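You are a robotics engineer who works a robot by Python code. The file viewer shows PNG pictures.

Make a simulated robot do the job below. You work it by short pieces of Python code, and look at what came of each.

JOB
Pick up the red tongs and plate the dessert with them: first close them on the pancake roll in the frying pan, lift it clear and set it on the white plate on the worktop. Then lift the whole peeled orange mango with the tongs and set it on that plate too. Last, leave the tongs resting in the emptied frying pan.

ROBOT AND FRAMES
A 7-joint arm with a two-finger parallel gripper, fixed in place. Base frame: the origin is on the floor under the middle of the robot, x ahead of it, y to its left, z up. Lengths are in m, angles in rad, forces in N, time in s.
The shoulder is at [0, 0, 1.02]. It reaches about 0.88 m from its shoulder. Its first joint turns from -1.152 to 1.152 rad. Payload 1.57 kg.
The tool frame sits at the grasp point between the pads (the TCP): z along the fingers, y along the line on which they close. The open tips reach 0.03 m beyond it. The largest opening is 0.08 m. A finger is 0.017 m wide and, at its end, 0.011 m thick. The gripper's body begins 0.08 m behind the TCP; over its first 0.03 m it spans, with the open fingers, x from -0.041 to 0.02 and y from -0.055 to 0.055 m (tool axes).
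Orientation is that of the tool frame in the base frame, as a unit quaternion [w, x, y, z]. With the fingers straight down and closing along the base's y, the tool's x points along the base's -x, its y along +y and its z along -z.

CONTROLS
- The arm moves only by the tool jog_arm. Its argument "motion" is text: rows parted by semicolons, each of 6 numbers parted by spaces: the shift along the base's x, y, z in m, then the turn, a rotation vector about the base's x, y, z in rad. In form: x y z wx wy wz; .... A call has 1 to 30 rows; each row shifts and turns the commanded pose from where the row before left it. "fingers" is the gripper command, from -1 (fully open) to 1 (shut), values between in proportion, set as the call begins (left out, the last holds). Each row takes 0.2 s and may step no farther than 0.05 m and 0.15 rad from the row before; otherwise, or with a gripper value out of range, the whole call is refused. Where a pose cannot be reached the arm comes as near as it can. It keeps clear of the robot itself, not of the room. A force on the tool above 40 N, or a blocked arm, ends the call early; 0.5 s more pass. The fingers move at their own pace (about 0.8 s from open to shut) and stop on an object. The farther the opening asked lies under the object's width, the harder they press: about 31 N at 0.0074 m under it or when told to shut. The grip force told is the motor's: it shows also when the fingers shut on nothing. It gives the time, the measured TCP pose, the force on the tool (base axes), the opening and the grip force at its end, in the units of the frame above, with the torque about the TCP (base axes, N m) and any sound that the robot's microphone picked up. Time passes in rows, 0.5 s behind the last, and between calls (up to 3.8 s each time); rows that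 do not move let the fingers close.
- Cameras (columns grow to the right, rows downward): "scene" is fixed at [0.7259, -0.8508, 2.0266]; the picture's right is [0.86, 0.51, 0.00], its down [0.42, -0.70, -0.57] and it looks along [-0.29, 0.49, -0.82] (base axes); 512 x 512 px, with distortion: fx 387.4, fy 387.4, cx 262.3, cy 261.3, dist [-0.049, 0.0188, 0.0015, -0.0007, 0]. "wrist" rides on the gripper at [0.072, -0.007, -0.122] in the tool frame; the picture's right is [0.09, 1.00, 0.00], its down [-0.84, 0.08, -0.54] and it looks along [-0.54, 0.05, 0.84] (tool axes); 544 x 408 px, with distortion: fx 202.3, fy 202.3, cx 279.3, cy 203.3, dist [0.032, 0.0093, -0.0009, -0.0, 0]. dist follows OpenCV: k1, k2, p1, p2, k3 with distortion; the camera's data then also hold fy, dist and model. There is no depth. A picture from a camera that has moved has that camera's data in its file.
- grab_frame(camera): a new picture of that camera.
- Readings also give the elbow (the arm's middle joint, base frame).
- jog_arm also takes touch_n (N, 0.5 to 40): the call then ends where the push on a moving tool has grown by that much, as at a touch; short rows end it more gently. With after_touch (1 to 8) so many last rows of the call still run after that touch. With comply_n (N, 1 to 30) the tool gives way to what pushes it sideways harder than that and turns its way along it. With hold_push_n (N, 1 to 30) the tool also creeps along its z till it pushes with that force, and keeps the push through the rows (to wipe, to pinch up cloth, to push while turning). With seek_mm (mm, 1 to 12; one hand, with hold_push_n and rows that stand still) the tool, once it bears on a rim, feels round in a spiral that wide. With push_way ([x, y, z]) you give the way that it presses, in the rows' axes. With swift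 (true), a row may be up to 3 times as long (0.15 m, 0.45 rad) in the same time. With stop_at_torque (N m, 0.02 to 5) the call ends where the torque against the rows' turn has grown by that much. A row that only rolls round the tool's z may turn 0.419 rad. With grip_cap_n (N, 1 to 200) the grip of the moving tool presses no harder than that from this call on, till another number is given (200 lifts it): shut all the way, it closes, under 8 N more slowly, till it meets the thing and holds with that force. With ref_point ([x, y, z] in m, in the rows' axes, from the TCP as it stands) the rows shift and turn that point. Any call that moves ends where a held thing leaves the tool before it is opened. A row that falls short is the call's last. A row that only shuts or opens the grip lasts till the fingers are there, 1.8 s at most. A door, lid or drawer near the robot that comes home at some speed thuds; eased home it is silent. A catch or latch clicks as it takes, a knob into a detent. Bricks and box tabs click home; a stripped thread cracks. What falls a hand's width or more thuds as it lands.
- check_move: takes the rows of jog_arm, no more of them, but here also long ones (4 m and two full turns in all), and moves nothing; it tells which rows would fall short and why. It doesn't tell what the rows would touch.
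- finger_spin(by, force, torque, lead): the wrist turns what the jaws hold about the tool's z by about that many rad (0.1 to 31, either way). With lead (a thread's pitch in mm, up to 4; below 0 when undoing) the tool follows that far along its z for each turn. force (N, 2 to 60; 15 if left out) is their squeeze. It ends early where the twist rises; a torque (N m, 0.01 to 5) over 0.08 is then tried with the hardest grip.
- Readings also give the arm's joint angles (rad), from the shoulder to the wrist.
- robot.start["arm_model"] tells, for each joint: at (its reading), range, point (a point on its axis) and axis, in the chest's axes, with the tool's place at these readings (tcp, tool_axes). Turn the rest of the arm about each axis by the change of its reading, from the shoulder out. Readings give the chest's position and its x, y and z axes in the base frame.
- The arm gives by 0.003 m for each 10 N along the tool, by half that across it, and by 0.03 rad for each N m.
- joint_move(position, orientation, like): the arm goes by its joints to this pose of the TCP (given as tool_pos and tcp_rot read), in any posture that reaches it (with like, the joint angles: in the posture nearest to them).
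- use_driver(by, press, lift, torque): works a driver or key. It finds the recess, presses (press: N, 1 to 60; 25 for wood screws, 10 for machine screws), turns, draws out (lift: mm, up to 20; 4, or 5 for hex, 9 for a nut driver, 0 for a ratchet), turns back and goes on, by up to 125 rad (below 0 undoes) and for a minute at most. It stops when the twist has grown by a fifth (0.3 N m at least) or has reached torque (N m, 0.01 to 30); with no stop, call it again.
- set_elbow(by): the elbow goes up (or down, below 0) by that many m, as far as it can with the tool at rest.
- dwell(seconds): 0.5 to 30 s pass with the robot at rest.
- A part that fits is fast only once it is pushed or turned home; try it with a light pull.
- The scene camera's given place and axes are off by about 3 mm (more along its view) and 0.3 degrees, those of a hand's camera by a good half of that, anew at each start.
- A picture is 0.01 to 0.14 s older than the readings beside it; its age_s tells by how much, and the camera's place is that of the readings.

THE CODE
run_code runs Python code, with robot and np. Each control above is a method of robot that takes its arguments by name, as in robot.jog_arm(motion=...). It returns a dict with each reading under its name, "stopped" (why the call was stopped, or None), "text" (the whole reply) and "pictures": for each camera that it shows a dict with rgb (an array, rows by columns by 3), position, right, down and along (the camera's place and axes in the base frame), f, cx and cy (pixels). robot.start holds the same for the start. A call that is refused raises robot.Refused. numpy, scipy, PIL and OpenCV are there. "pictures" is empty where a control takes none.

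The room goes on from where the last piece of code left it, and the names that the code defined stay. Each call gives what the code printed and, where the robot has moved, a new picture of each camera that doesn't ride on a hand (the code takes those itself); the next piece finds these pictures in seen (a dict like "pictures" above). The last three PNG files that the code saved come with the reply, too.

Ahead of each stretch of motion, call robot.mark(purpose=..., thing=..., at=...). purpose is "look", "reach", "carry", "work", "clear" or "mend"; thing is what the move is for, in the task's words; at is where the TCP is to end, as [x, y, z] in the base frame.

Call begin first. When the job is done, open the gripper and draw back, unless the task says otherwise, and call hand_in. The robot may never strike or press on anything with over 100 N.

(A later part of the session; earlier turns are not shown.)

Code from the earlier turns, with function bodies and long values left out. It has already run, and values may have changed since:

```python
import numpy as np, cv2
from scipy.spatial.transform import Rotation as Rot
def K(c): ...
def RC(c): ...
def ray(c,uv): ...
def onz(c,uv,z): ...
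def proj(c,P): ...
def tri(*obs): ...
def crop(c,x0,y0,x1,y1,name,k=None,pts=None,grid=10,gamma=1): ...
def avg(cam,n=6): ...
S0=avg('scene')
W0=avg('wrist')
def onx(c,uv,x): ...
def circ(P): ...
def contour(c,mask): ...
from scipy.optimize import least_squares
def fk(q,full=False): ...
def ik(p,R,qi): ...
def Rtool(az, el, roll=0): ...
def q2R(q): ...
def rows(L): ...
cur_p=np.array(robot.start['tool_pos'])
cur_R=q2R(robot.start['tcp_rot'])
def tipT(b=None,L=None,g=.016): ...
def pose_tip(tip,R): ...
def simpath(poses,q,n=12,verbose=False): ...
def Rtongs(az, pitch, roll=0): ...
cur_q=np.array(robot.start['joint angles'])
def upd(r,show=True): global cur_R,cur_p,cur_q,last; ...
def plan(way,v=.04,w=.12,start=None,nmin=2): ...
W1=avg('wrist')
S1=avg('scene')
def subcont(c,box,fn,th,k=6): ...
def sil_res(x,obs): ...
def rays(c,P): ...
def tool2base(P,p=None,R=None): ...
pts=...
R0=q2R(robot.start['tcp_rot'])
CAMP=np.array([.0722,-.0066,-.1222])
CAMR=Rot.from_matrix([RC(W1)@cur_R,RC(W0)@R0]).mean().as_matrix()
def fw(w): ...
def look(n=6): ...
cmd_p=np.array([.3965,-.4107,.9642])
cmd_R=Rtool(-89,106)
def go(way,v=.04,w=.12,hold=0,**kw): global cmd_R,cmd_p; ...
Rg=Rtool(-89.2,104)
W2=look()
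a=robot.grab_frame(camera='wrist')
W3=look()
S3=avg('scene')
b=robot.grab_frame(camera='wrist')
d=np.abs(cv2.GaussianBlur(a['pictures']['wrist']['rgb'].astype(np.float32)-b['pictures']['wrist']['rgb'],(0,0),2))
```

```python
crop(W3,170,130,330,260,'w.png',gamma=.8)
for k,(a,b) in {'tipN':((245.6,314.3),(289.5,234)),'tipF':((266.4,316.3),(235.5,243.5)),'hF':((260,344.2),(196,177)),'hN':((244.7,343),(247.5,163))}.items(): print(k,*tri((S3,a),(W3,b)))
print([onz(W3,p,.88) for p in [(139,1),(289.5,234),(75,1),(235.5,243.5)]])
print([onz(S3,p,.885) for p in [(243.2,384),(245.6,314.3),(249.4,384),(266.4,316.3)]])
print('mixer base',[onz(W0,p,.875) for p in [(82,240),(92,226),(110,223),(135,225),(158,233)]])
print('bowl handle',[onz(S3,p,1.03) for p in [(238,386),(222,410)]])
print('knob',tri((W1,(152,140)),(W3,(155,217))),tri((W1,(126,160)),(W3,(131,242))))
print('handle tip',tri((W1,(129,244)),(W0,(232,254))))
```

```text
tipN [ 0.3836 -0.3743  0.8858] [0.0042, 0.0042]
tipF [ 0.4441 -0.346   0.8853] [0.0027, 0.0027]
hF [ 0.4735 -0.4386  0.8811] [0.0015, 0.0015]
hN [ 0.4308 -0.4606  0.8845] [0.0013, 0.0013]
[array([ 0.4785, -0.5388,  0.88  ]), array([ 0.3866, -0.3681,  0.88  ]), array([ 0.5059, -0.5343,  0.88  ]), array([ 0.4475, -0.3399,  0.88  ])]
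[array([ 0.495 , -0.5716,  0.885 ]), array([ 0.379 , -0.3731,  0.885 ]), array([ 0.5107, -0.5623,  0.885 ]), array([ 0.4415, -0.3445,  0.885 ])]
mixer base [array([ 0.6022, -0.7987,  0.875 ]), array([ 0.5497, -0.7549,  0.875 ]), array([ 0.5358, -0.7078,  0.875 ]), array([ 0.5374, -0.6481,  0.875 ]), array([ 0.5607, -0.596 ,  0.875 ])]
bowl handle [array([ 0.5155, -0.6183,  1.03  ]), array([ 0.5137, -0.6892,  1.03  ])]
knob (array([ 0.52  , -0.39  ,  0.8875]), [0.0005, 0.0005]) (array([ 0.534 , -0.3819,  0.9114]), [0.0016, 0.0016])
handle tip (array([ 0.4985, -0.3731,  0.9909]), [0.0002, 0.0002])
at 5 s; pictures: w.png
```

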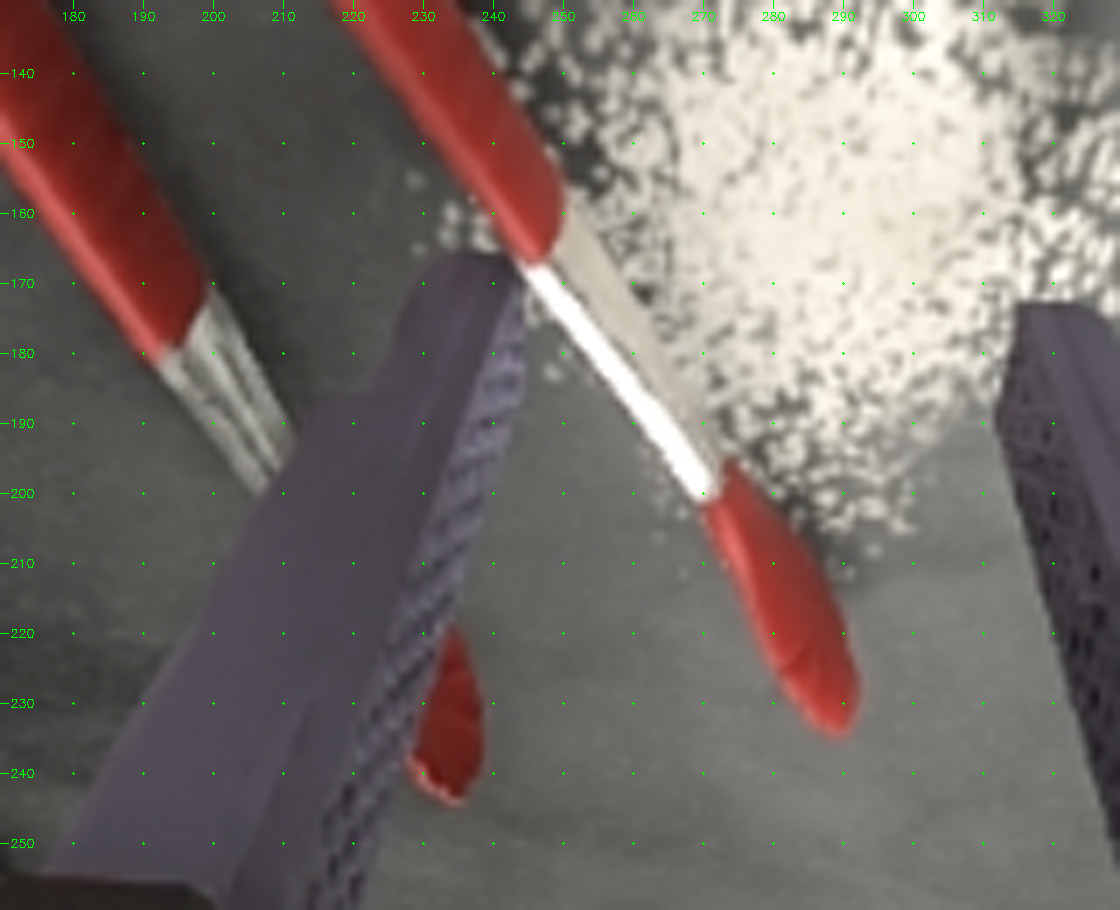

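```python
Rp=Rtool(-65,96);pp=np.array([.4265,-.450,.880])-Rp[:,2]*.024
simpath([(cmd_p,cmd_R),(pp,Rp)],cur_q)
robot.mark(purpose='mend',thing='red tongs',at=pp.round(3).tolist())
go([(pp,Rp)],hold=1,fingers=1,grip_cap_n=14)
W4=look();print(W4['tp'])
crop(W4,0,0,544,408,'w.png',grid=40)
```

```text
tcp [ 0.428 -0.452  0.904] q [ 0.83  1.18  0.02  0.5   0.03  1.55 -2.83] err 0.0000 dq 0.03 wmax 0.659 w 0.653 [ 0.437 -0.473  1.124]
time: 7.1
tool_pos: [0.4271, -0.4516, 0.904]
tcp_rot: [-0.029, 0.842, -0.536, -0.046]
ft_force: [-0.2, -0.3, 0.0]
ft_torque: [-0.02, -0.01, -0.02]
gripper_width: 0.0202
finger_force: 0.0
joint angles: [0.826, 1.183, 0.021, 0.487, 0.031, 1.555, -2.836]
elbow: [0.242, -0.2597, 1.1292]
joints allow a turn about the tool's z of: [5.76, -0.175]
rows 7 pos err [-0.0005  0.0007  0.0001] [-0.0007 -0.0003 -0.0005] rot err [0.0035 0.0022 0.0007] [0.003  0.0036 0.0009]
[ 0.4271 -0.4521  0.9035]
at 8 s; pictures: scene, w.png
```

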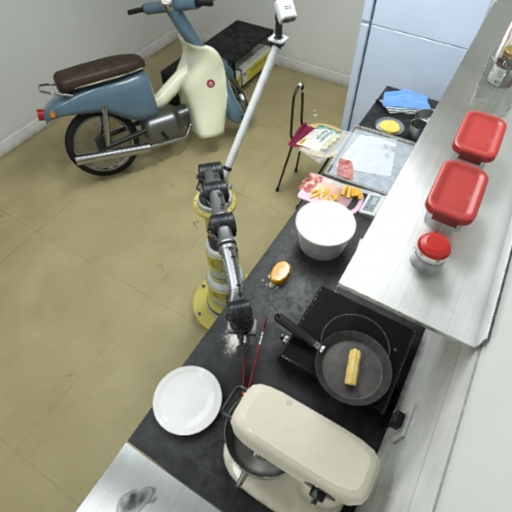

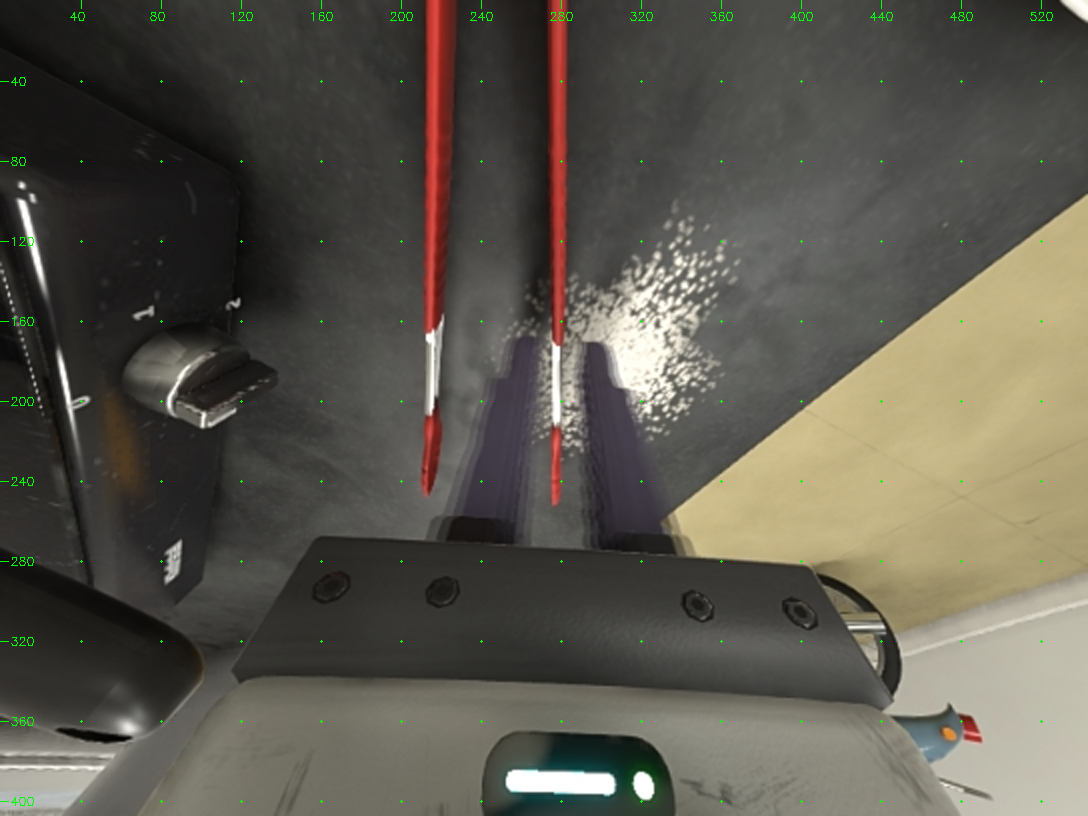

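```python
W4=look()
crop(W4,180,100,380,290,'w.png',grid=20)
tN=onz(W4,(277,252),.88);tF=onz(W4,(213.5,247),.88);bN=onz(W4,(277.5,1),.882);bF=onz(W4,(220,1),.88)
print(tN,tF,bN,bF)
A=np.c_[(bN-tN)[:2],-(bF-tF)[:2]];s_=np.linalg.solve(A,(tF-tN)[:2]);H=tN+(bN-tN)*s_[0];print('apex',H,np.linalg.norm(H-(tN+tF)/2))
d=(tN+tF)/2-H;d/=np.linalg.norm(d);az0=np.degrees(np.arctan2(d[1],d[0]));print(az0)
tc=(tN+tF)/2
loc=(np.array([tN,tF,tc-.157*d,tc-.285*d])-cmd_p)@cmd_R
Re=Rtool(-65+(60-az0),96);pe=np.array([.378,-.42,0])-Re@loc[2];pe[2]=cmd_p[2]
way=[([.412,-.385,cmd_p[2]+.004],Rtool(-78,96)),(pe,Re)]
L,PP=plan(way,v=.02,w=.12,start=(cmd_p,cmd_R))
for p,R in PP:
    X=tool2base(loc,p,R);B=tool2base([[-.041,-.055,-.09],[.02,-.055,-.09],[-.01,-.055,-.09]],p,R)
    print(p.round(3),X[:,:2].round(3).tolist(),'plate',round(np.linalg.norm(X[3,:2]-[.378,-.688])-.098,3),'handle',(np.linalg.norm(B[:,:2]-[.497,-.373],axis=1).min()-.013).round(3))
```

```text
[ 0.382  -0.3697  0.88  ] [ 0.4439 -0.3427  0.88  ] [ 0.4769 -0.535   0.882 ] [ 0.5003 -0.5212  0.88  ]
apex [ 0.5386 -0.6425  0.8833] 0.31268060277248777
113.69408859818107
[ 0.428 -0.452  0.904] [[0.382, -0.37], [0.444, -0.343], [0.476, -0.5], [0.527, -0.617]] plate 0.067 handle 0.03
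[ 0.426 -0.446  0.904] [[0.382, -0.363], [0.444, -0.336], [0.474, -0.494], [0.524, -0.612]] plate 0.067 handle 0.027
[ 0.423 -0.427  0.906] [[0.382, -0.342], [0.445, -0.319], [0.469, -0.477], [0.514, -0.597]] plate 0.065 handle 0.022
[ 0.418 -0.405  0.907] [[0.383, -0.317], [0.448, -0.298], [0.46, -0.458], [0.497, -0.581]] plate 0.062 handle 0.017
[ 0.413 -0.388  0.908] [[0.385, -0.299], [0.451, -0.284], [0.451, -0.445], [0.479, -0.57]] plate 0.057 handle 0.017
[ 0.409 -0.379  0.908] [[0.389, -0.287], [0.456, -0.278], [0.442, -0.438], [0.458, -0.565]] plate 0.048 handle 0.021
[ 0.405 -0.37   0.908] [[0.394, -0.277], [0.462, -0.275], [0.431, -0.433], [0.434, -0.561]] plate 0.041 handle 0.025
[ 0.4   -0.363  0.907] [[0.401, -0.269], [0.468, -0.275], [0.419, -0.428], [0.407, -0.556]] plate 0.037 handle 0.029
[ 0.396 -0.358  0.907] [[0.409, -0.264], [0.474, -0.279], [0.406, -0.425], [0.378, -0.55]] plate 0.04 handle 0.034
[ 0.392 -0.354  0.905] [[0.418, -0.263], [0.481, -0.288], [0.393, -0.422], [0.346, -0.541]] plate 0.052 handle 0.039
[ 0.389 -0.353  0.904] [[0.425, -0.266], [0.485, -0.297], [0.382, -0.42], [0.322, -0.534]] plate 0.066 handle 0.038
[ 0.388 -0.353  0.904] [[0.427, -0.267], [0.486, -0.301], [0.378, -0.42], [0.314, -0.531]] plate 0.072 handle 0.038
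at 8 s; pictures: w.png
```

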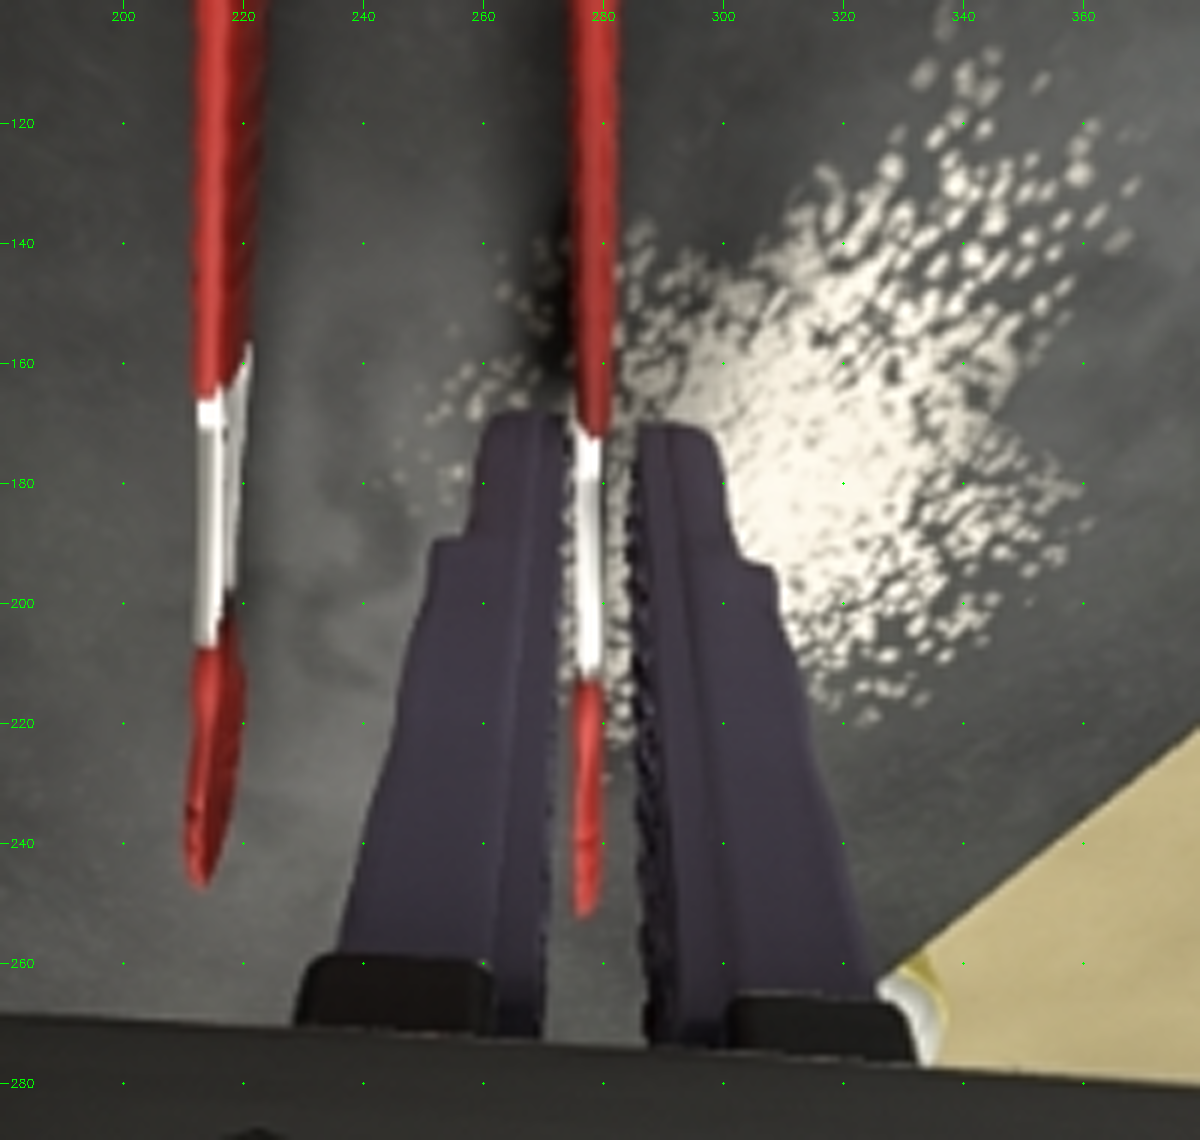

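```python
robot.mark(purpose='mend',thing='red tongs',at=pe.round(3).tolist())
r=upd(robot.jog_arm(motion=rows([np.zeros(6)]*2)))
assert r['gripper_width']<.007 and r['finger_force']>6
way=[([.400,-.385,cmd_p[2]+.003],Rtool(-79,96)),(pe,Re)]
go(way,v=.02)
W5=look();S5=avg('scene');print(W5['tp'])
crop(W5,0,0,544,408,'w.png',grid=40)
```

```text
time: 8.8
tool_pos: [0.4271, -0.4516, 0.904]
tcp_rot: [-0.029, 0.843, -0.535, -0.046]
ft_force: [-1.2, -0.3, 0.2]
mean force: [0.0, 0.11, -0.06]
ft_torque: [0.01, -0.01, 0.01]
gripper_width: 0.0036
finger_force: 16.4
joint angles: [0.826, 1.183, 0.021, 0.487, 0.031, 1.555, -2.836]
elbow: [0.242, -0.2597, 1.1292]
joints allow a turn about the tool's z of: [5.76, -0.175]
time: 11.3
tool_pos: [0.3882, -0.3537, 0.9039]
tcp_rot: [0.048, -0.509, 0.859, 0.026]
ft_force: [0.5, -0.1, 0.1]
ft_torque: [-0.03, 0.03, 0.09]
gripper_width: 0.0036
finger_force: 16.0
joint angles: [0.784, 0.586, 0.382, 1.169, 0.122, 1.038, -1.92]
elbow: [0.1916, -0.1937, 1.2535]
joints allow a turn about the tool's z of: [4.887, -1.047]
rows 11 pos err [ 0.0005 -0.001   0.    ] [-0.0002 -0.0007  0.0001] rot err [ 0.0019 -0.0058 -0.0004] [ 0.0037 -0.0028  0.0021]
[ 0.3877 -0.3533  0.9041]
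at 11 s; pictures: scene, w.png
```

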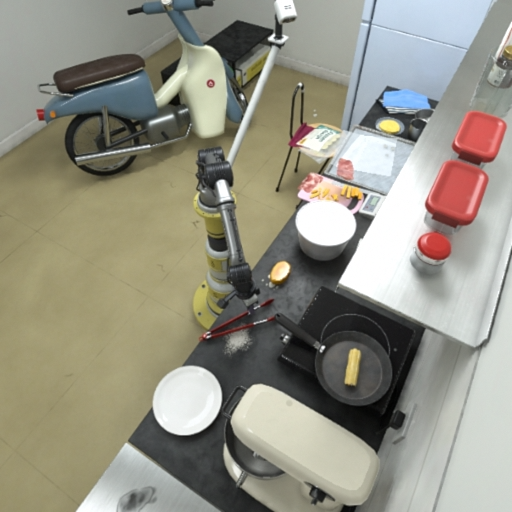

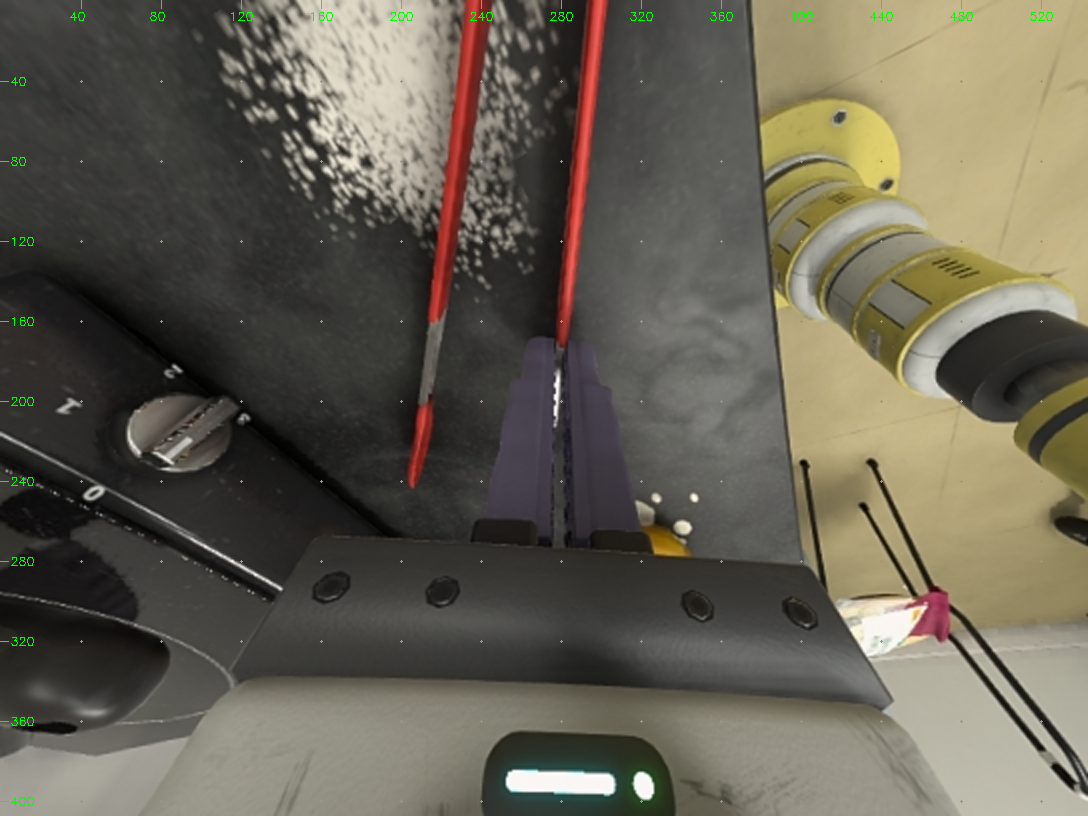

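```python
crop(S5,190,285,290,360,'s.png',gamma=.7)
tF=onz(W5,(205,244),.879);bN=onz(W5,(298,1),.881);bF=onz(W5,(237.5,1),.879);hN=onz(W5,(280,172),.882);hF=onz(W5,(217.5,158),.879)
print(tF,bN,bF,hN,hF)
d=(hN+hF-bN-bF);print(np.degrees(np.arctan2(d[1],d[0])))
print('edge',onz(W5,(374,2),.867),onz(W5,(400,270),.867))
# table height by matching the flour between wrist views
def ortho(c,z,x0=.34,x1=.46,y0=-.53,y1=-.38,res=.0005):
    X,Y=np.meshgrid(np.arange(x0,x1,res),np.arange(y0,y1,res));uv=proj(c,np.c_[X.ravel(),Y.ravel(),np.full(X.size,z)]).astype(np.float32)
    return cv2.remap(c['rgb'],uv[:,0].reshape(X.shape),uv[:,1].reshape(X.shape),cv2.INTER_LINEAR)
def hp(a):
    g=a[...,1].astype(np.float32);ok=cv2.erode(((a[...,0].astype(int)-a[...,1]<25)&(g>5)).astype(np.uint8),np.ones((9,9)));h=cv2.GaussianBlur(g,(0,0),1.2)-cv2.GaussianBlur(g,(0,0),4);return np.clip(h,-25,25)*ok
for n,(a,b) in {'3-5':(W3,W5),'4-5':(W4,W5),'1-3':(W1,W3),'1-5':(W1,W5),'3-4':(W3,W4)}.items():
    out=[]
    for z in (.862,.866,.87,.874):
        A=hp(ortho(a,z));B=hp(ortho(b,z));m=cv2.matchTemplate(A,B[20:-20,20:-20],cv2.TM_CCORR_NORMED);_,mx,_,l=cv2.minMaxLoc(m);out.append((z,round(mx,2),(l[0]-20)*.5,(l[1]-20)*.5))
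    print(n,out)
```

```text
[ 0.4931 -0.3079  0.879 ] [ 0.3416 -0.4388  0.881 ] [ 0.3679 -0.4502  0.879 ] [ 0.3851 -0.3587  0.882 ] [ 0.4241 -0.3862  0.879 ]
55.307853208376876
edge [ 0.3049 -0.4231  0.867 ] [ 0.305  -0.1602  0.867 ]
3-5 [(0.862, 0.34, 0.5, -2.0), (0.866, 0.34, 2.0, -5.0), (0.87, 0.34, 3.5, -8.5), (0.874, 0.09, 5.0, -10.0)]
4-5 [(0.862, 0.21, 0.5, -2.0), (0.866, 0.2, 3.5, -4.0), (0.87, 0.2, 6.5, -6.5), (0.874, 0.2, 9.5, -9.0)]
1-3 [(0.862, 0.54, -1.0, 0.5), (0.866, 0.49, -1.5, 2.0), (0.87, 0.42, -2.0, 3.5), (0.874, 0.35, -2.0, 5.0)]
1-5 [(0.862, 0.5, 0.0, -1.0), (0.866, 0.46, 1.0, -3.0), (0.87, 0.42, 2.5, -4.5), (0.874, 0.36, 4.0, -6.0)]
3-4 [(0.862, 0.6, 0.0, 0.0), (0.866, 0.59, -1.5, -1.0), (0.87, 0.58, -2.5, -2.0), (0.874, 0.58, -4.0, -2.5)]
at 11 s; pictures: s.png
```

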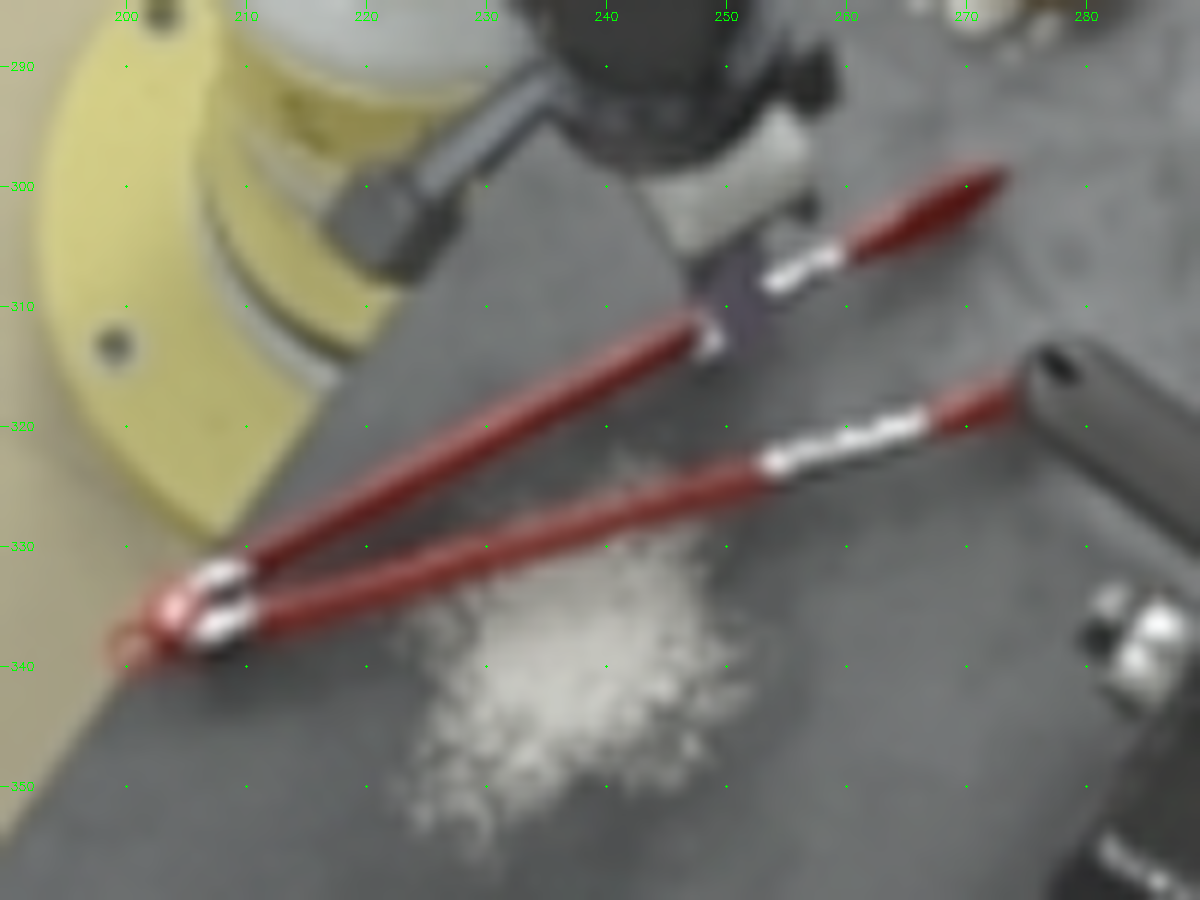

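```python
def blob(c,uv,r=2,dark=False):
    g=c['rgb'].astype(float).mean(2);g=-g if dark else g;u,v=uv
    for i in range(4):
        x,y=int(round(u)),int(round(v));a=g[y-r:y+r+1,x-r:x+r+1];a=np.clip(a-(a.min()+.4*(a.max()-a.min())),0,None)
        Y,X=np.mgrid[y-r:y+r+1,x-r:x+r+1];u,v=(a*X).sum()/a.sum(),(a*Y).sum()/a.sum()
    return (round(u,2),round(v,2))
def setpose(c,p,R):
    c['tp']=np.array(p);c['tR']=R;c['position']=p+R@CAMP;c['right'],c['down'],c['along']=CAMR@R.T
setpose(W0,np.array([.2356,-.2947,1.1753]),R0)
setpose(W1,np.array([.396,-.4108,.9638]),Rot.from_matrix([RC(W1).T@CAMR,q2R([-0.099, 0.707, -0.694, -0.099])]).mean().as_matrix())
CAMS={'S':S0,'W0':W0,'W1':W1,'W3':W3,'W4':W4,'W5':W5}
OB={'d1':{'S':blob(S0,(262.4,279.8)),'W0':blob(W0,(306.2,174.4)),'W1':blob(W1,(291,229.3)),'W5':blob(W5,(346.5,248.5),3)},
'd2':{'S':blob(S0,(266.2,284.1),1),'W0':blob(W0,(301.4,182),1),'W1':blob(W1,(279.7,225.7)),'W5':blob(W5,(328,248.5),3)},
'd4':{'W0':blob(W0,(316.7,180),3),'W1':blob(W1,(281.8,237),3),'W5':blob(W5,(341,263),4)},
'hole':{'S':(277.6,315),'W0':(232,254),'W1':(129,244.5)},
'b1':{'S':blob(S0,(199,313),2,True),'W0':blob(W0,(335,82),1,True)},
'b2':{'S':blob(S0,(203,285.5),2,True),'W0':blob(W0,(308.5,55.5),1,True)},
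'tipN':{'S':(254.5,294.3),'W0':(274.5,180),'W1':(290.2,211.5)},
'padN':{'S':(247.6,307.2),'W0':(251,180.2),'W1':(291.6,182.5)},
'padF':{'S':(262.6,315.2),'W0':(250.5,200.7),'W1':(244.7,178)},
'hF':{'S':(254.3,324.8),'W0':(232.5,198),'W1':(247.7,147.5)},
'hinge':{'S':(221,362),'W0':(158.7,187.3)},'ring':{'S':(218.7,367.3),'W0':(155,183.6)}}
print([onz(S0,OB[k]['S'],.02) for k in('b1','b2')],[onz(W0,p,.02) for p in [(335,82),(308.5,55.5),(371.5,64),(317.5,1.5)]],[onz(W5,p,.02) for p in [(419,58.5),(443,92)]],onz(W1,(383.5,133.5),.02))
# flour specks
A=hp(ortho(W3,.861));cs=cv2.goodFeaturesToTrack(A,25,.1,22)[:,0]
for i,(u,v) in enumerate(cs.astype(int)):
    if min(u,v)<22 or u>A.shape[1]-23 or v>A.shape[0]-23: continue
    o={'W3':tuple(proj(W3,[.34+u*.0005,-.53+v*.0005,.861])[0])}
    for n in ('W1','W4','W5'):
        B=hp(ortho(CAMS[n],.861));m=cv2.matchTemplate(B[v-21:v+22,u-21:u+22],A[v-14:v+15,u-14:u+15],cv2.TM_CCORR_NORMED);m=cv2.resize(m,None,fx=5,fy=5,interpolation=cv2.INTER_CUBIC);_,mx,_,l=cv2.minMaxLoc(m)
        if mx>.75:o[n]=tuple(proj(CAMS[n],[.34+(u+(l[0]-37)/5)*.0005,-.53+(v+(l[1]-37)/5)*.0005,.861])[0])
    if len(o)>1: OB['f%d'%i]=o
print({k:list(v) for k,v in OB.items()})
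```

```text
[array([-0.1189, -0.1433,  0.02  ]), array([-0.2091,  0.0211,  0.02  ])] [array([ 0.1874, -0.0007,  0.02  ]), array([ 0.0894, -0.1617,  0.02  ]), array([0.0977, 0.1647, 0.02  ]), array([-0.0977, -0.1555,  0.02  ])] [array([-0.105 , -0.1481,  0.02  ]), array([-0.1972,  0.0188,  0.02  ])] [-0.1955  0.0184  0.02  ]
{'d1': ['S', 'W0', 'W1', 'W5'], 'd2': ['S', 'W0', 'W1', 'W5'], 'd4': ['W0', 'W1', 'W5'], 'hole': ['S', 'W0', 'W1'], 'b1': ['S', 'W0'], 'b2': ['S', 'W0'], 'tipN': ['S', 'W0', 'W1'], 'padN': ['S', 'W0', 'W1'], 'padF': ['S', 'W0', 'W1'], 'hF': ['S', 'W0', 'W1'], 'hinge': ['S', 'W0'], 'ring': ['S', 'W0'], 'f0': ['W3', 'W1', 'W4'], 'f1': ['W3', 'W4'], 'f2': ['W3', 'W1', 'W4'], 'f5': ['W3', 'W4'], 'f6': ['W3', 'W1', 'W4'], 'f8': ['W3', 'W1'], 'f9': ['W3', 'W5'], 'f10': ['W3', 'W4'], 'f11': ['W3', 'W1', 'W4', 'W5'], 'f12': ['W3', 'W1', 'W4'], 'f14': ['W3', 'W4'], 'f15': ['W3', 'W4'], 'f16': ['W3', 'W1', 'W4'], 'f18': ['W3', 'W4'], 'f20': ['W3', 'W4'], 'f21': ['W3', 'W1', 'W5'], 'f22': ['W3', 'W4'], 'f24': ['W3', 'W1', 'W5']}
at 11 s; pictures: none, as the robot has not moved
```

```python
OB['b1']={'S':OB['b1']['S'],'W5':blob(W5,(419,58.5),2,True)};OB['b2']={'S':OB['b2']['S'],'W5':blob(W5,(443,92),2,True),'W1':blob(W1,(383.5,133.5),2,True)}
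def mk(c,pos,M):
    d=dict(c);d['position']=pos;d['right'],d['down'],d['along']=M;return d
def rv(v): return Rot.from_rotvec(v).as_matrix()
def bundle(CAMS,OB):
    wn=[n for n in CAMS if n!='S'];ks=list(OB)
    X0=np.array([tri(*[(CAMS[n],u) for n,u in OB[k].items()])[0] for k in ks])
    def cams(x):
        C={'S':mk(CAMS['S'],CAMS['S']['position']+x[:3],RC(CAMS['S'])@rv(x[3:6]))}
        for i,n in enumerate(wn):
            e=x[13+6*i:19+6*i];R=rv(e[3:])@CAMS[n]['tR'];p=CAMS[n]['tp']+e[:3]
            C[n]=mk(CAMS[n],p+R@(CAMP+x[6:9]),CAMR@rv(x[9:12])@R.T);C[n]['tp']=p;C[n]['tR']=R
        return C
    n0=13+6*len(wn)
    def f(x):
        C=cams(x);X=x[n0:].reshape(-1,3);r=[x[:3]/.004,x[3:6]/.004,x[6:9]/.0015,x[9:12]/.0025]
        for i in range(len(wn)): e=x[13+6*i:19+6*i];r+=[e[:3]/.0006,e[3:]/.002]
        for k,P in zip(ks,X):
            for n,u in OB[k].items(): r.append((proj(C[n],P)[0]-u)/(.35 if k[0] in 'dfb' else .7))
            if k[0] in 'df': r.append([(P[2]-x[12]-(.0007 if k[0]=='d' else 0))/.0004])
        ct=mk(CAMS['W0'],CAMP+x[6:9],CAMR@rv(x[9:12]))
        r.append(((proj(ct,[[.0085,-.04,.03],[.0085,.04,.03],[-.0085,-.04,.03],[-.0085,.04,.03]])-[[229.4,164],[329.3,173.2],[230.5,182],[325,190.6]])/[1,2.5]).ravel())
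        return np.concatenate(r)
    x=np.r_[np.zeros(n0),X0.ravel()];x[12]=.861
    s=least_squares(f,x,loss='soft_l1',x_scale=.002);return s,cams(s.x),dict(zip(ks,s.x[n0:].reshape(-1,3)))
sB,CB,XB=bundle(CAMS,OB)
print(sB.x[:13],np.std(sB.fun));print(sB.x[13:43].reshape(-1,6))
print({k:v for k,v in XB.items() if k[0]!='f'})
def fixS(c): return mk(c,CB['S']['position'],RC(CB['S']))
def fixW(c): return mk(c,c['tp']+c['tR']@(CAMP+sB.x[6:9]),CAMR@rv(sB.x[9:12])@c['tR'].T)
Sc=CB['S'];ZT=sB.x[12]
w5=CB['W5']
for k,(a,b) in {'hF':((252.8,323.2),(217.5,158)),'padF':((266.6,319.5),(212.5,201.5))}.items(): print(k,tri((Sc,a),(w5,b)))
print('hinge',onz(Sc,(204,335.3),ZT+.024),'tipN',onz(Sc,(273.6,298.8),ZT+.014),'edge',onz(w5,(374,2),ZT))
print([onz(w5,p,ZT+.014) for p in [(205,244),(298,1),(237.5,1),(280,172),(217.5,158)]])
```

```text
[ 0.0008 -0.0007 -0.0011  0.0008  0.004   0.0009  0.001  -0.0001  0.0001
  0.0014  0.0003  0.0001  0.8595] 0.19574288502736106
[[ 0.0001  0.0001  0.      0.0003 -0.0002  0.0006]
 [-0.0001  0.0002 -0.0001 -0.0001  0.0005  0.0007]
 [-0.0001 -0.0001 -0.     -0.0001  0.     -0.0008]
 [ 0.0004  0.0002  0.      0.0002  0.      0.0002]
 [-0.0002 -0.0004  0.0001  0.0001  0.0001 -0.0005]]
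{'d1': array([ 0.3572, -0.2193,  0.8603]), 'd2': array([ 0.3782, -0.2275,  0.8602]), 'd4': array([ 0.3696, -0.1919,  0.8602]), 'hole': array([ 0.4997, -0.372 ,  0.9884]), 'b1': array([-0.0948, -0.1571,  0.0489]), 'b2': array([-0.1831,  0.0051,  0.0499]), 'tipN': array([ 0.3696, -0.2927,  0.8797]), 'padN': array([ 0.3759, -0.3464,  0.8777]), 'padF': array([ 0.4331, -0.3463,  0.8777]), 'hF': array([ 0.4289, -0.3899,  0.8784]), 'hinge': array([ 0.4081, -0.552 ,  0.8885]), 'ring': array([ 0.4073, -0.5662,  0.875 ])}
hF (array([ 0.4218, -0.3889,  0.8816]), [0.0005, 0.0005])
padF (array([ 0.4525, -0.3532,  0.8772]), [0.0, 0.0])
hinge [ 0.3111 -0.5054  0.8835] tipN [ 0.433  -0.2725  0.8735] edge [ 0.3018 -0.4238  0.8595]
[array([ 0.4978, -0.3044,  0.8735]), array([ 0.3402, -0.4403,  0.8735]), array([ 0.3677, -0.4522,  0.8735]), array([ 0.3863, -0.3555,  0.8735]), array([ 0.4261, -0.3857,  0.8735])]
at 11 s; pictures: none, as the robot has not moved
```

```python
CAMP=CAMP+sB.x[6:9];CAMR=CAMR@rv(sB.x[9:12]);ZT=.86
BETA=50;LT=.159
Rg=Rtool(55-180,130);Gp=np.array([.373,-.420,.8765]);pg=Gp-Rg[:,2]*.02
simpath([(cmd_p,cmd_R),(pg+[0,0,.035],Rg),(pg,Rg)],cur_q)
robot.mark(purpose='reach',thing='red tongs',at=pg.round(3).tolist())
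def go(way,v=.04,w=.12,hold=0,pre=0,**kw):
    global cmd_p,cmd_R
    L,_=plan(way,v,w,start=(cmd_p,cmd_R));L=[np.zeros(6)]*pre+L+[np.zeros(6)]*hold
    assert len(L)<=30,len(L)
    c=robot.check_move(motion=rows(L))['text']
    if 'every row is in reach' not in c: print('CHECK',c);raise Exception('not in reach')
    r=upd(robot.jog_arm(motion=rows(L),**kw))
    pf,Rf=fk(cur_q)
    print('rows',len(L),'pos err',cur_p-way[-1][0],pf-way[-1][0],'rot err',Rot.from_matrix(cur_R@way[-1][1].T).as_rotvec(),Rot.from_matrix(Rf@way[-1][1].T).as_rotvec())
    if r['stopped']: print('STOPPED',r['stopped']);cmd_p=(cur_p+pf)/2;cmd_R=Rot.from_matrix([cur_R,Rf]).mean().as_matrix()
    else: cmd_p=np.array(way[-1][0],float);cmd_R=way[-1][1]
    return r
go([(cmd_p+[-.003,-.005,.028],Rtool(-119,99)),(pg+[0,0,.035],Rg)],v=.025,pre=2,fingers=fw(.052),grip_cap_n=200)
W6=look();print(W6['tp'])
crop(W6,0,0,544,408,'w.png',grid=40,pts=proj(W6,[Gp,Gp+.159*np.array([.574,.819,0]),Gp-.06*np.array([.574,.819,0])]))
```

```text
tcp [ 0.366 -0.431  0.927] q [ 1.09  0.98  0.18  0.76  0.61  1.58 -2.16] err 0.0000 dq 0.05 wmax 0.622 w 0.622 [ 0.284 -0.547  1.096]
tcp [ 0.366 -0.431  0.892] q [ 1.09  1.01  0.21  0.77  0.61  1.53 -2.2 ] err 0.0000 dq 0.00 wmax 0.621 w 0.618 [ 0.284 -0.547  1.061]
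time: 14.2
tool_pos: [0.365, -0.4313, 0.9275]
tcp_rot: [0.303, -0.434, 0.833, 0.16]
ft_force: [-1.0, -0.2, -0.9]
ft_torque: [0.05, 0.05, 0.0]
gripper_width: 0.052
finger_force: 0.0
joint angles: [1.093, 0.986, 0.176, 0.757, 0.606, 1.592, -2.157]
elbow: [0.1549, -0.2985, 1.1691]
joints allow a turn about the tool's z of: [5.061, -0.873]
rows 10 pos err [-0.0006 -0.0008  0.0007] [-0.0005 -0.0007  0.0012] rot err [0.0032 0.0021 0.002 ] [0.0022 0.0006 0.0012]
[ 0.3652 -0.4313  0.9281]
at 14 s; pictures: scene, w.png
```

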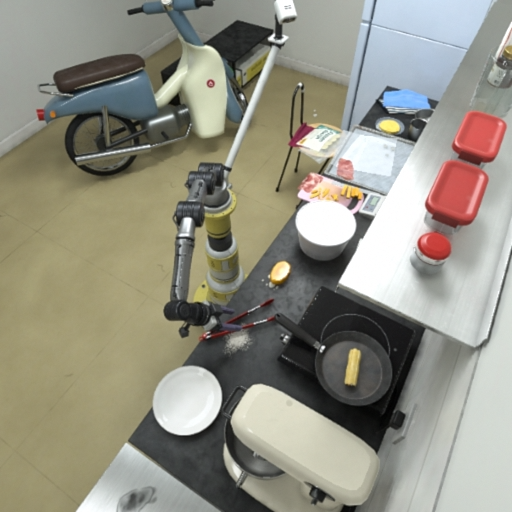

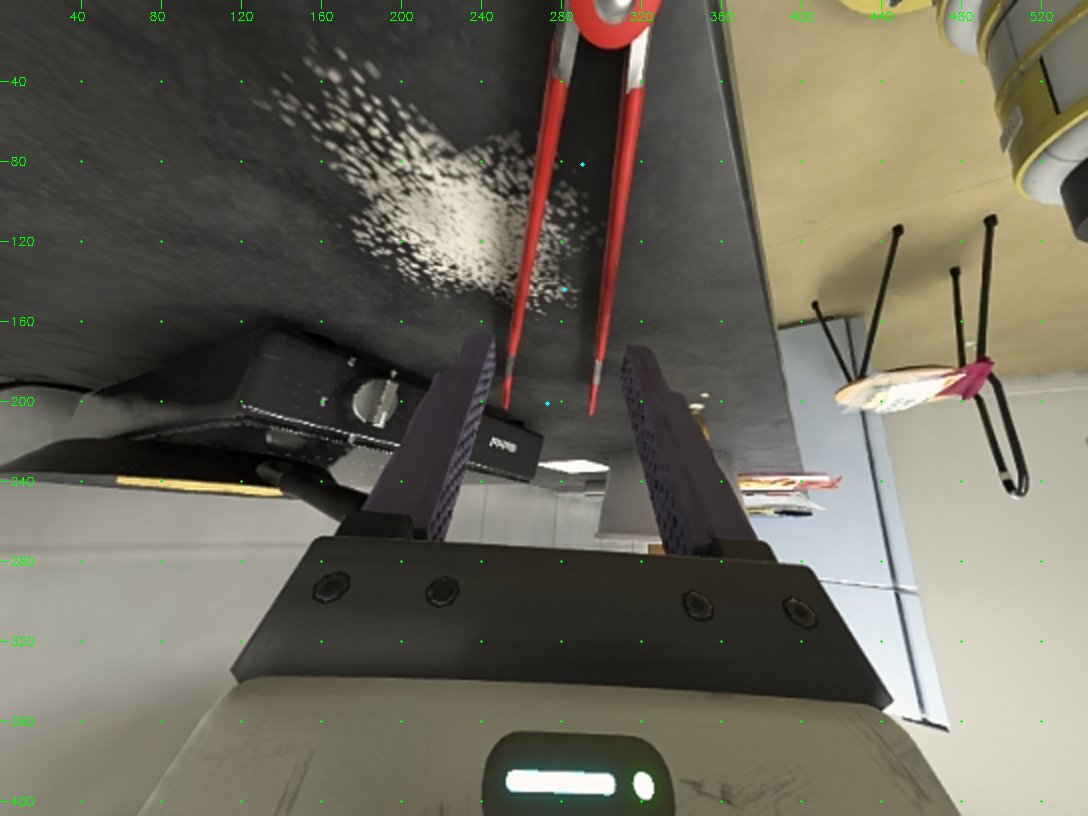

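```python
def redruns(c,v,x0=200,x1=360,th=None):
    im=c['rgb'][v].astype(float);s_=im[:,0]-(im[:,1]+im[:,2])/2;out=[];m=s_>35;m[:x0]=0;m[x1:]=0
    i=x0
    while i<x1:
        if m[i]:
            j=i
            while m[j+1]:j+=1
            t=s_[i:j+1].max()*.5;k=np.where(s_[i:j+1]>t)[0]+i;l,r_=k[0],k[-1]
            out.append((l-(s_[l]-t)/(s_[l]-s_[l-1]),r_+(s_[r_]-t)/(s_[r_]-s_[r_+1])));i=j
        i+=1
    return out
dv=np.array([np.cos(np.radians(55)),np.sin(np.radians(55)),0]);lv=np.array([-dv[1],dv[0],0])
for v in (60,80,100,120,140,160,172,196,201):
    print(v,[[(round((onz(W6,(u,v),.877)-Gp)@dv,3),round((onz(W6,(u,v),.877)-Gp)@lv,4)) for u in r] for r in redruns(W6,v,230,335)].__repr__().replace('np.float64',''))
go([(pg+[0,0,-.0005],Rg)],v=.012)
W7=look();print(W7['tp'])
crop(W7,180,40,380,290,'w.png',grid=20)
crop(W6,0,180,200,270,'w2.png',grid=10,gamma=.6)
```

```text
60 [[((-0.071), (-0.011)), ((-0.072), (-0.0066))], [((-0.074), (0.0085)), ((-0.074), (0.0125))]]
80 [[((-0.06), (-0.0121)), ((-0.061), (-0.0079))], [((-0.063), (0.0095)), ((-0.063), (0.0137))]]
100 [[((-0.046), (-0.0137)), ((-0.047), (-0.0095))], [((-0.049), (0.011)), ((-0.05), (0.0152))]]
120 [[((-0.028), (-0.0156)), ((-0.028), (-0.0115))], [((-0.032), (0.0128)), ((-0.033), (0.0173))]]
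140 [[((-0.004), (-0.0187)), ((-0.004), (-0.0141))], [((-0.009), (0.0149)), ((-0.01), (0.0198))]]
160 [[((0.03), (-0.0224)), ((0.029), (-0.0175))], [((0.023), (0.019)), ((0.022), (0.0238))]]
172 [[((0.057), (-0.0256)), ((0.056), (-0.0208))], [((0.048), (0.022)), ((0.047), (0.0268))]]
196 [[((0.141), (-0.0344)), ((0.139), (-0.0286))], [((0.126), (0.0293)), ((0.124), (0.0347))]]
201 [[((0.166), (-0.0365)), ((0.164), (-0.0303))], [((0.149), (0.0322)), ((0.147), (0.0375))]]
time: 15.2
tool_pos: [0.3657, -0.4317, 0.8912]
tcp_rot: [0.303, -0.434, 0.833, 0.161]
ft_force: [-0.1, 0.3, 0.1]
ft_torque: [0.01, 0.0, -0.03]
gripper_width: 0.052
finger_force: 0.0
joint angles: [1.093, 1.018, 0.208, 0.763, 0.606, 1.534, -2.196]
elbow: [0.1573, -0.3019, 1.1546]
joints allow a turn about the tool's z of: [5.061, -0.873]
rows 4 pos err [ 0.0001 -0.0012 -0.0001] [-0.0005 -0.0009  0.0004] rot err [0.0049 0.0029 0.0026] [0.002  0.0012 0.0004]
[ 0.3654 -0.4312  0.8918]
at 15 s; pictures: scene, w.png, w2.png
```

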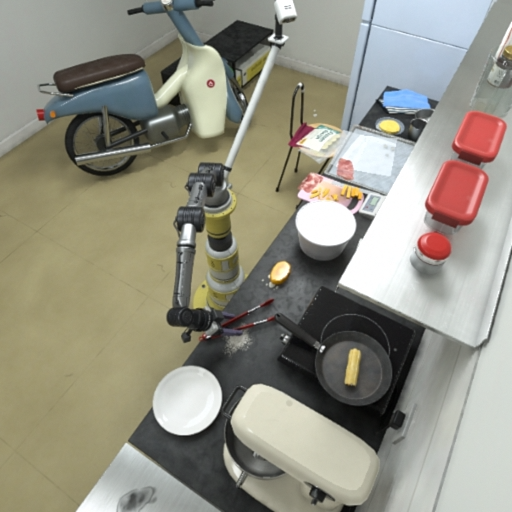

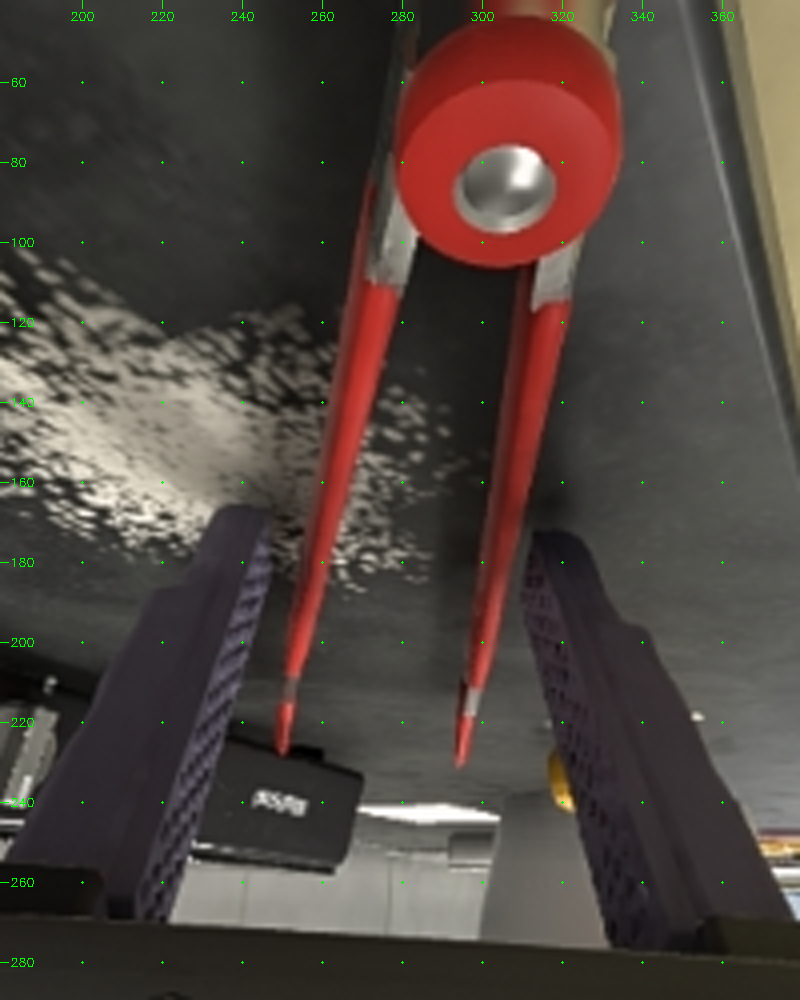

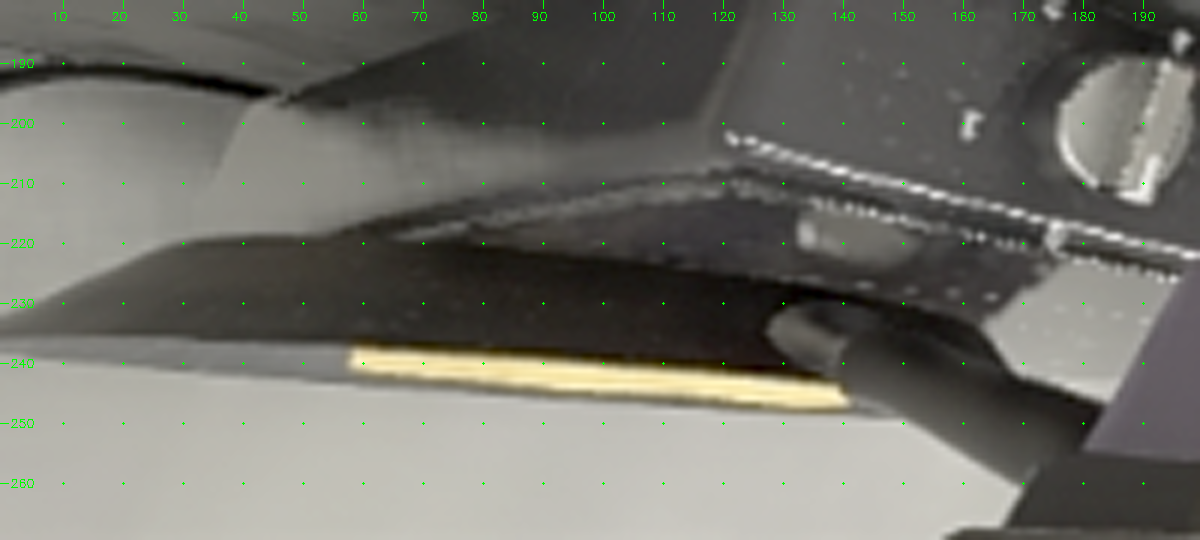

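```python
robot.mark(purpose='work',thing='red tongs',at=cmd_p.round(3).tolist())
def grip(w,n=3,**kw):
    r=upd(robot.jog_arm(motion=rows([np.zeros(6)]*n),fingers=fw(w),**kw),False);print('asked',w,'width',r['gripper_width'],'force',r['finger_force'],'mean',r.get('mean force'),r['stopped']);return r
print(redruns(W7,224,235,310))
grip(.038)
W8=look();print(redruns(W8,224,235,310))
crop(W8,180,40,380,290,'w.png',grid=20)
```

```text
[(np.float64(248.37692307692308), np.float64(252.13709677419354)), (np.float64(293.6474358974359), np.float64(297.45180722891564))]
asked 0.038 width 0.037 force 2.7 mean [-0.02, -0.02, 0.41] None
[(np.float64(251.66666666666666), np.float64(255.453125)), (np.float64(289.2848101265823), np.float64(293.06716417910445))]
at 16 s; pictures: scene, w.png
```

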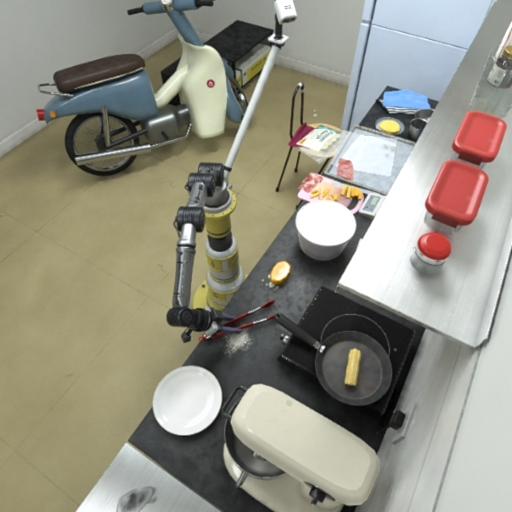

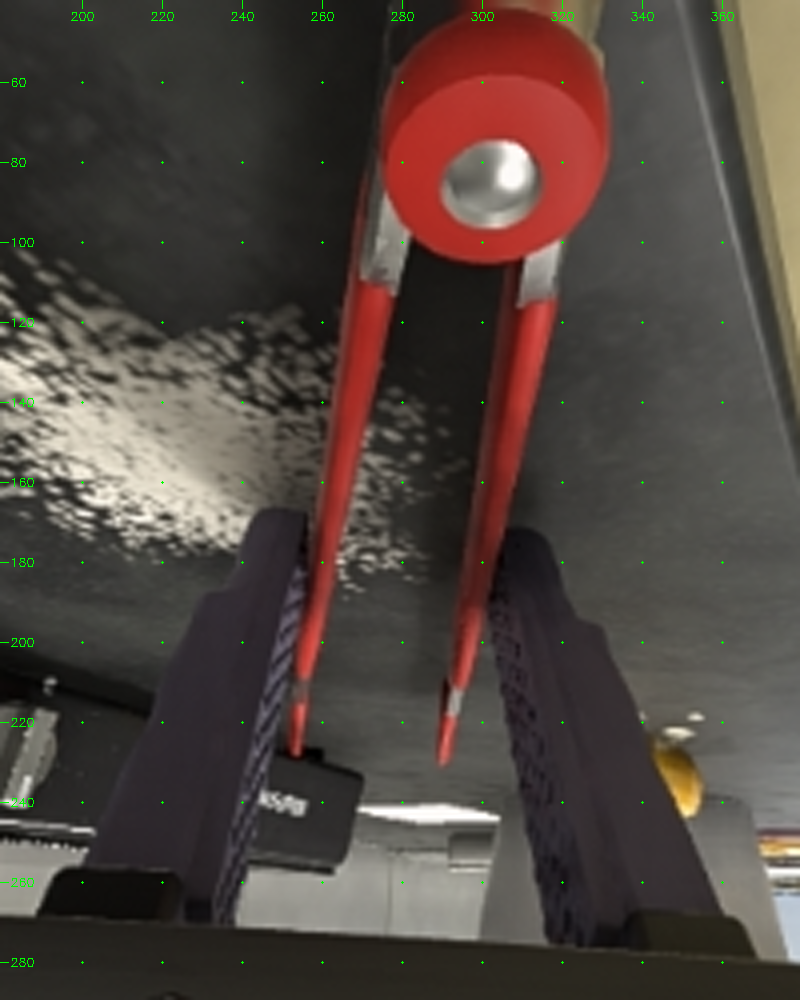

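```python
grip(.028,1)
W9=look();print(redruns(W9,224,235,310))
grip(.014,1)
W9=look();print(redruns(W9,224,235,310))
crop(W9,180,40,380,290,'w.png',grid=20)
```

```text
asked 0.028 width 0.0279 force 2.7 mean [0.23, 0.2, 0.24] None
[(np.float64(258.37301587301585), np.float64(262.0964912280702)), (np.float64(282.90972222222223), np.float64(286.63690476190476))]
asked 0.014 width 0.013 force 5.1 mean [0.02, 0.21, 0.05] stopped in row 1: the held thing left the tool; the commanded pose is now the measured one
[(np.float64(269.60714285714283), np.float64(275.2901234567901))]
at 18 s; pictures: scene, w.png
```

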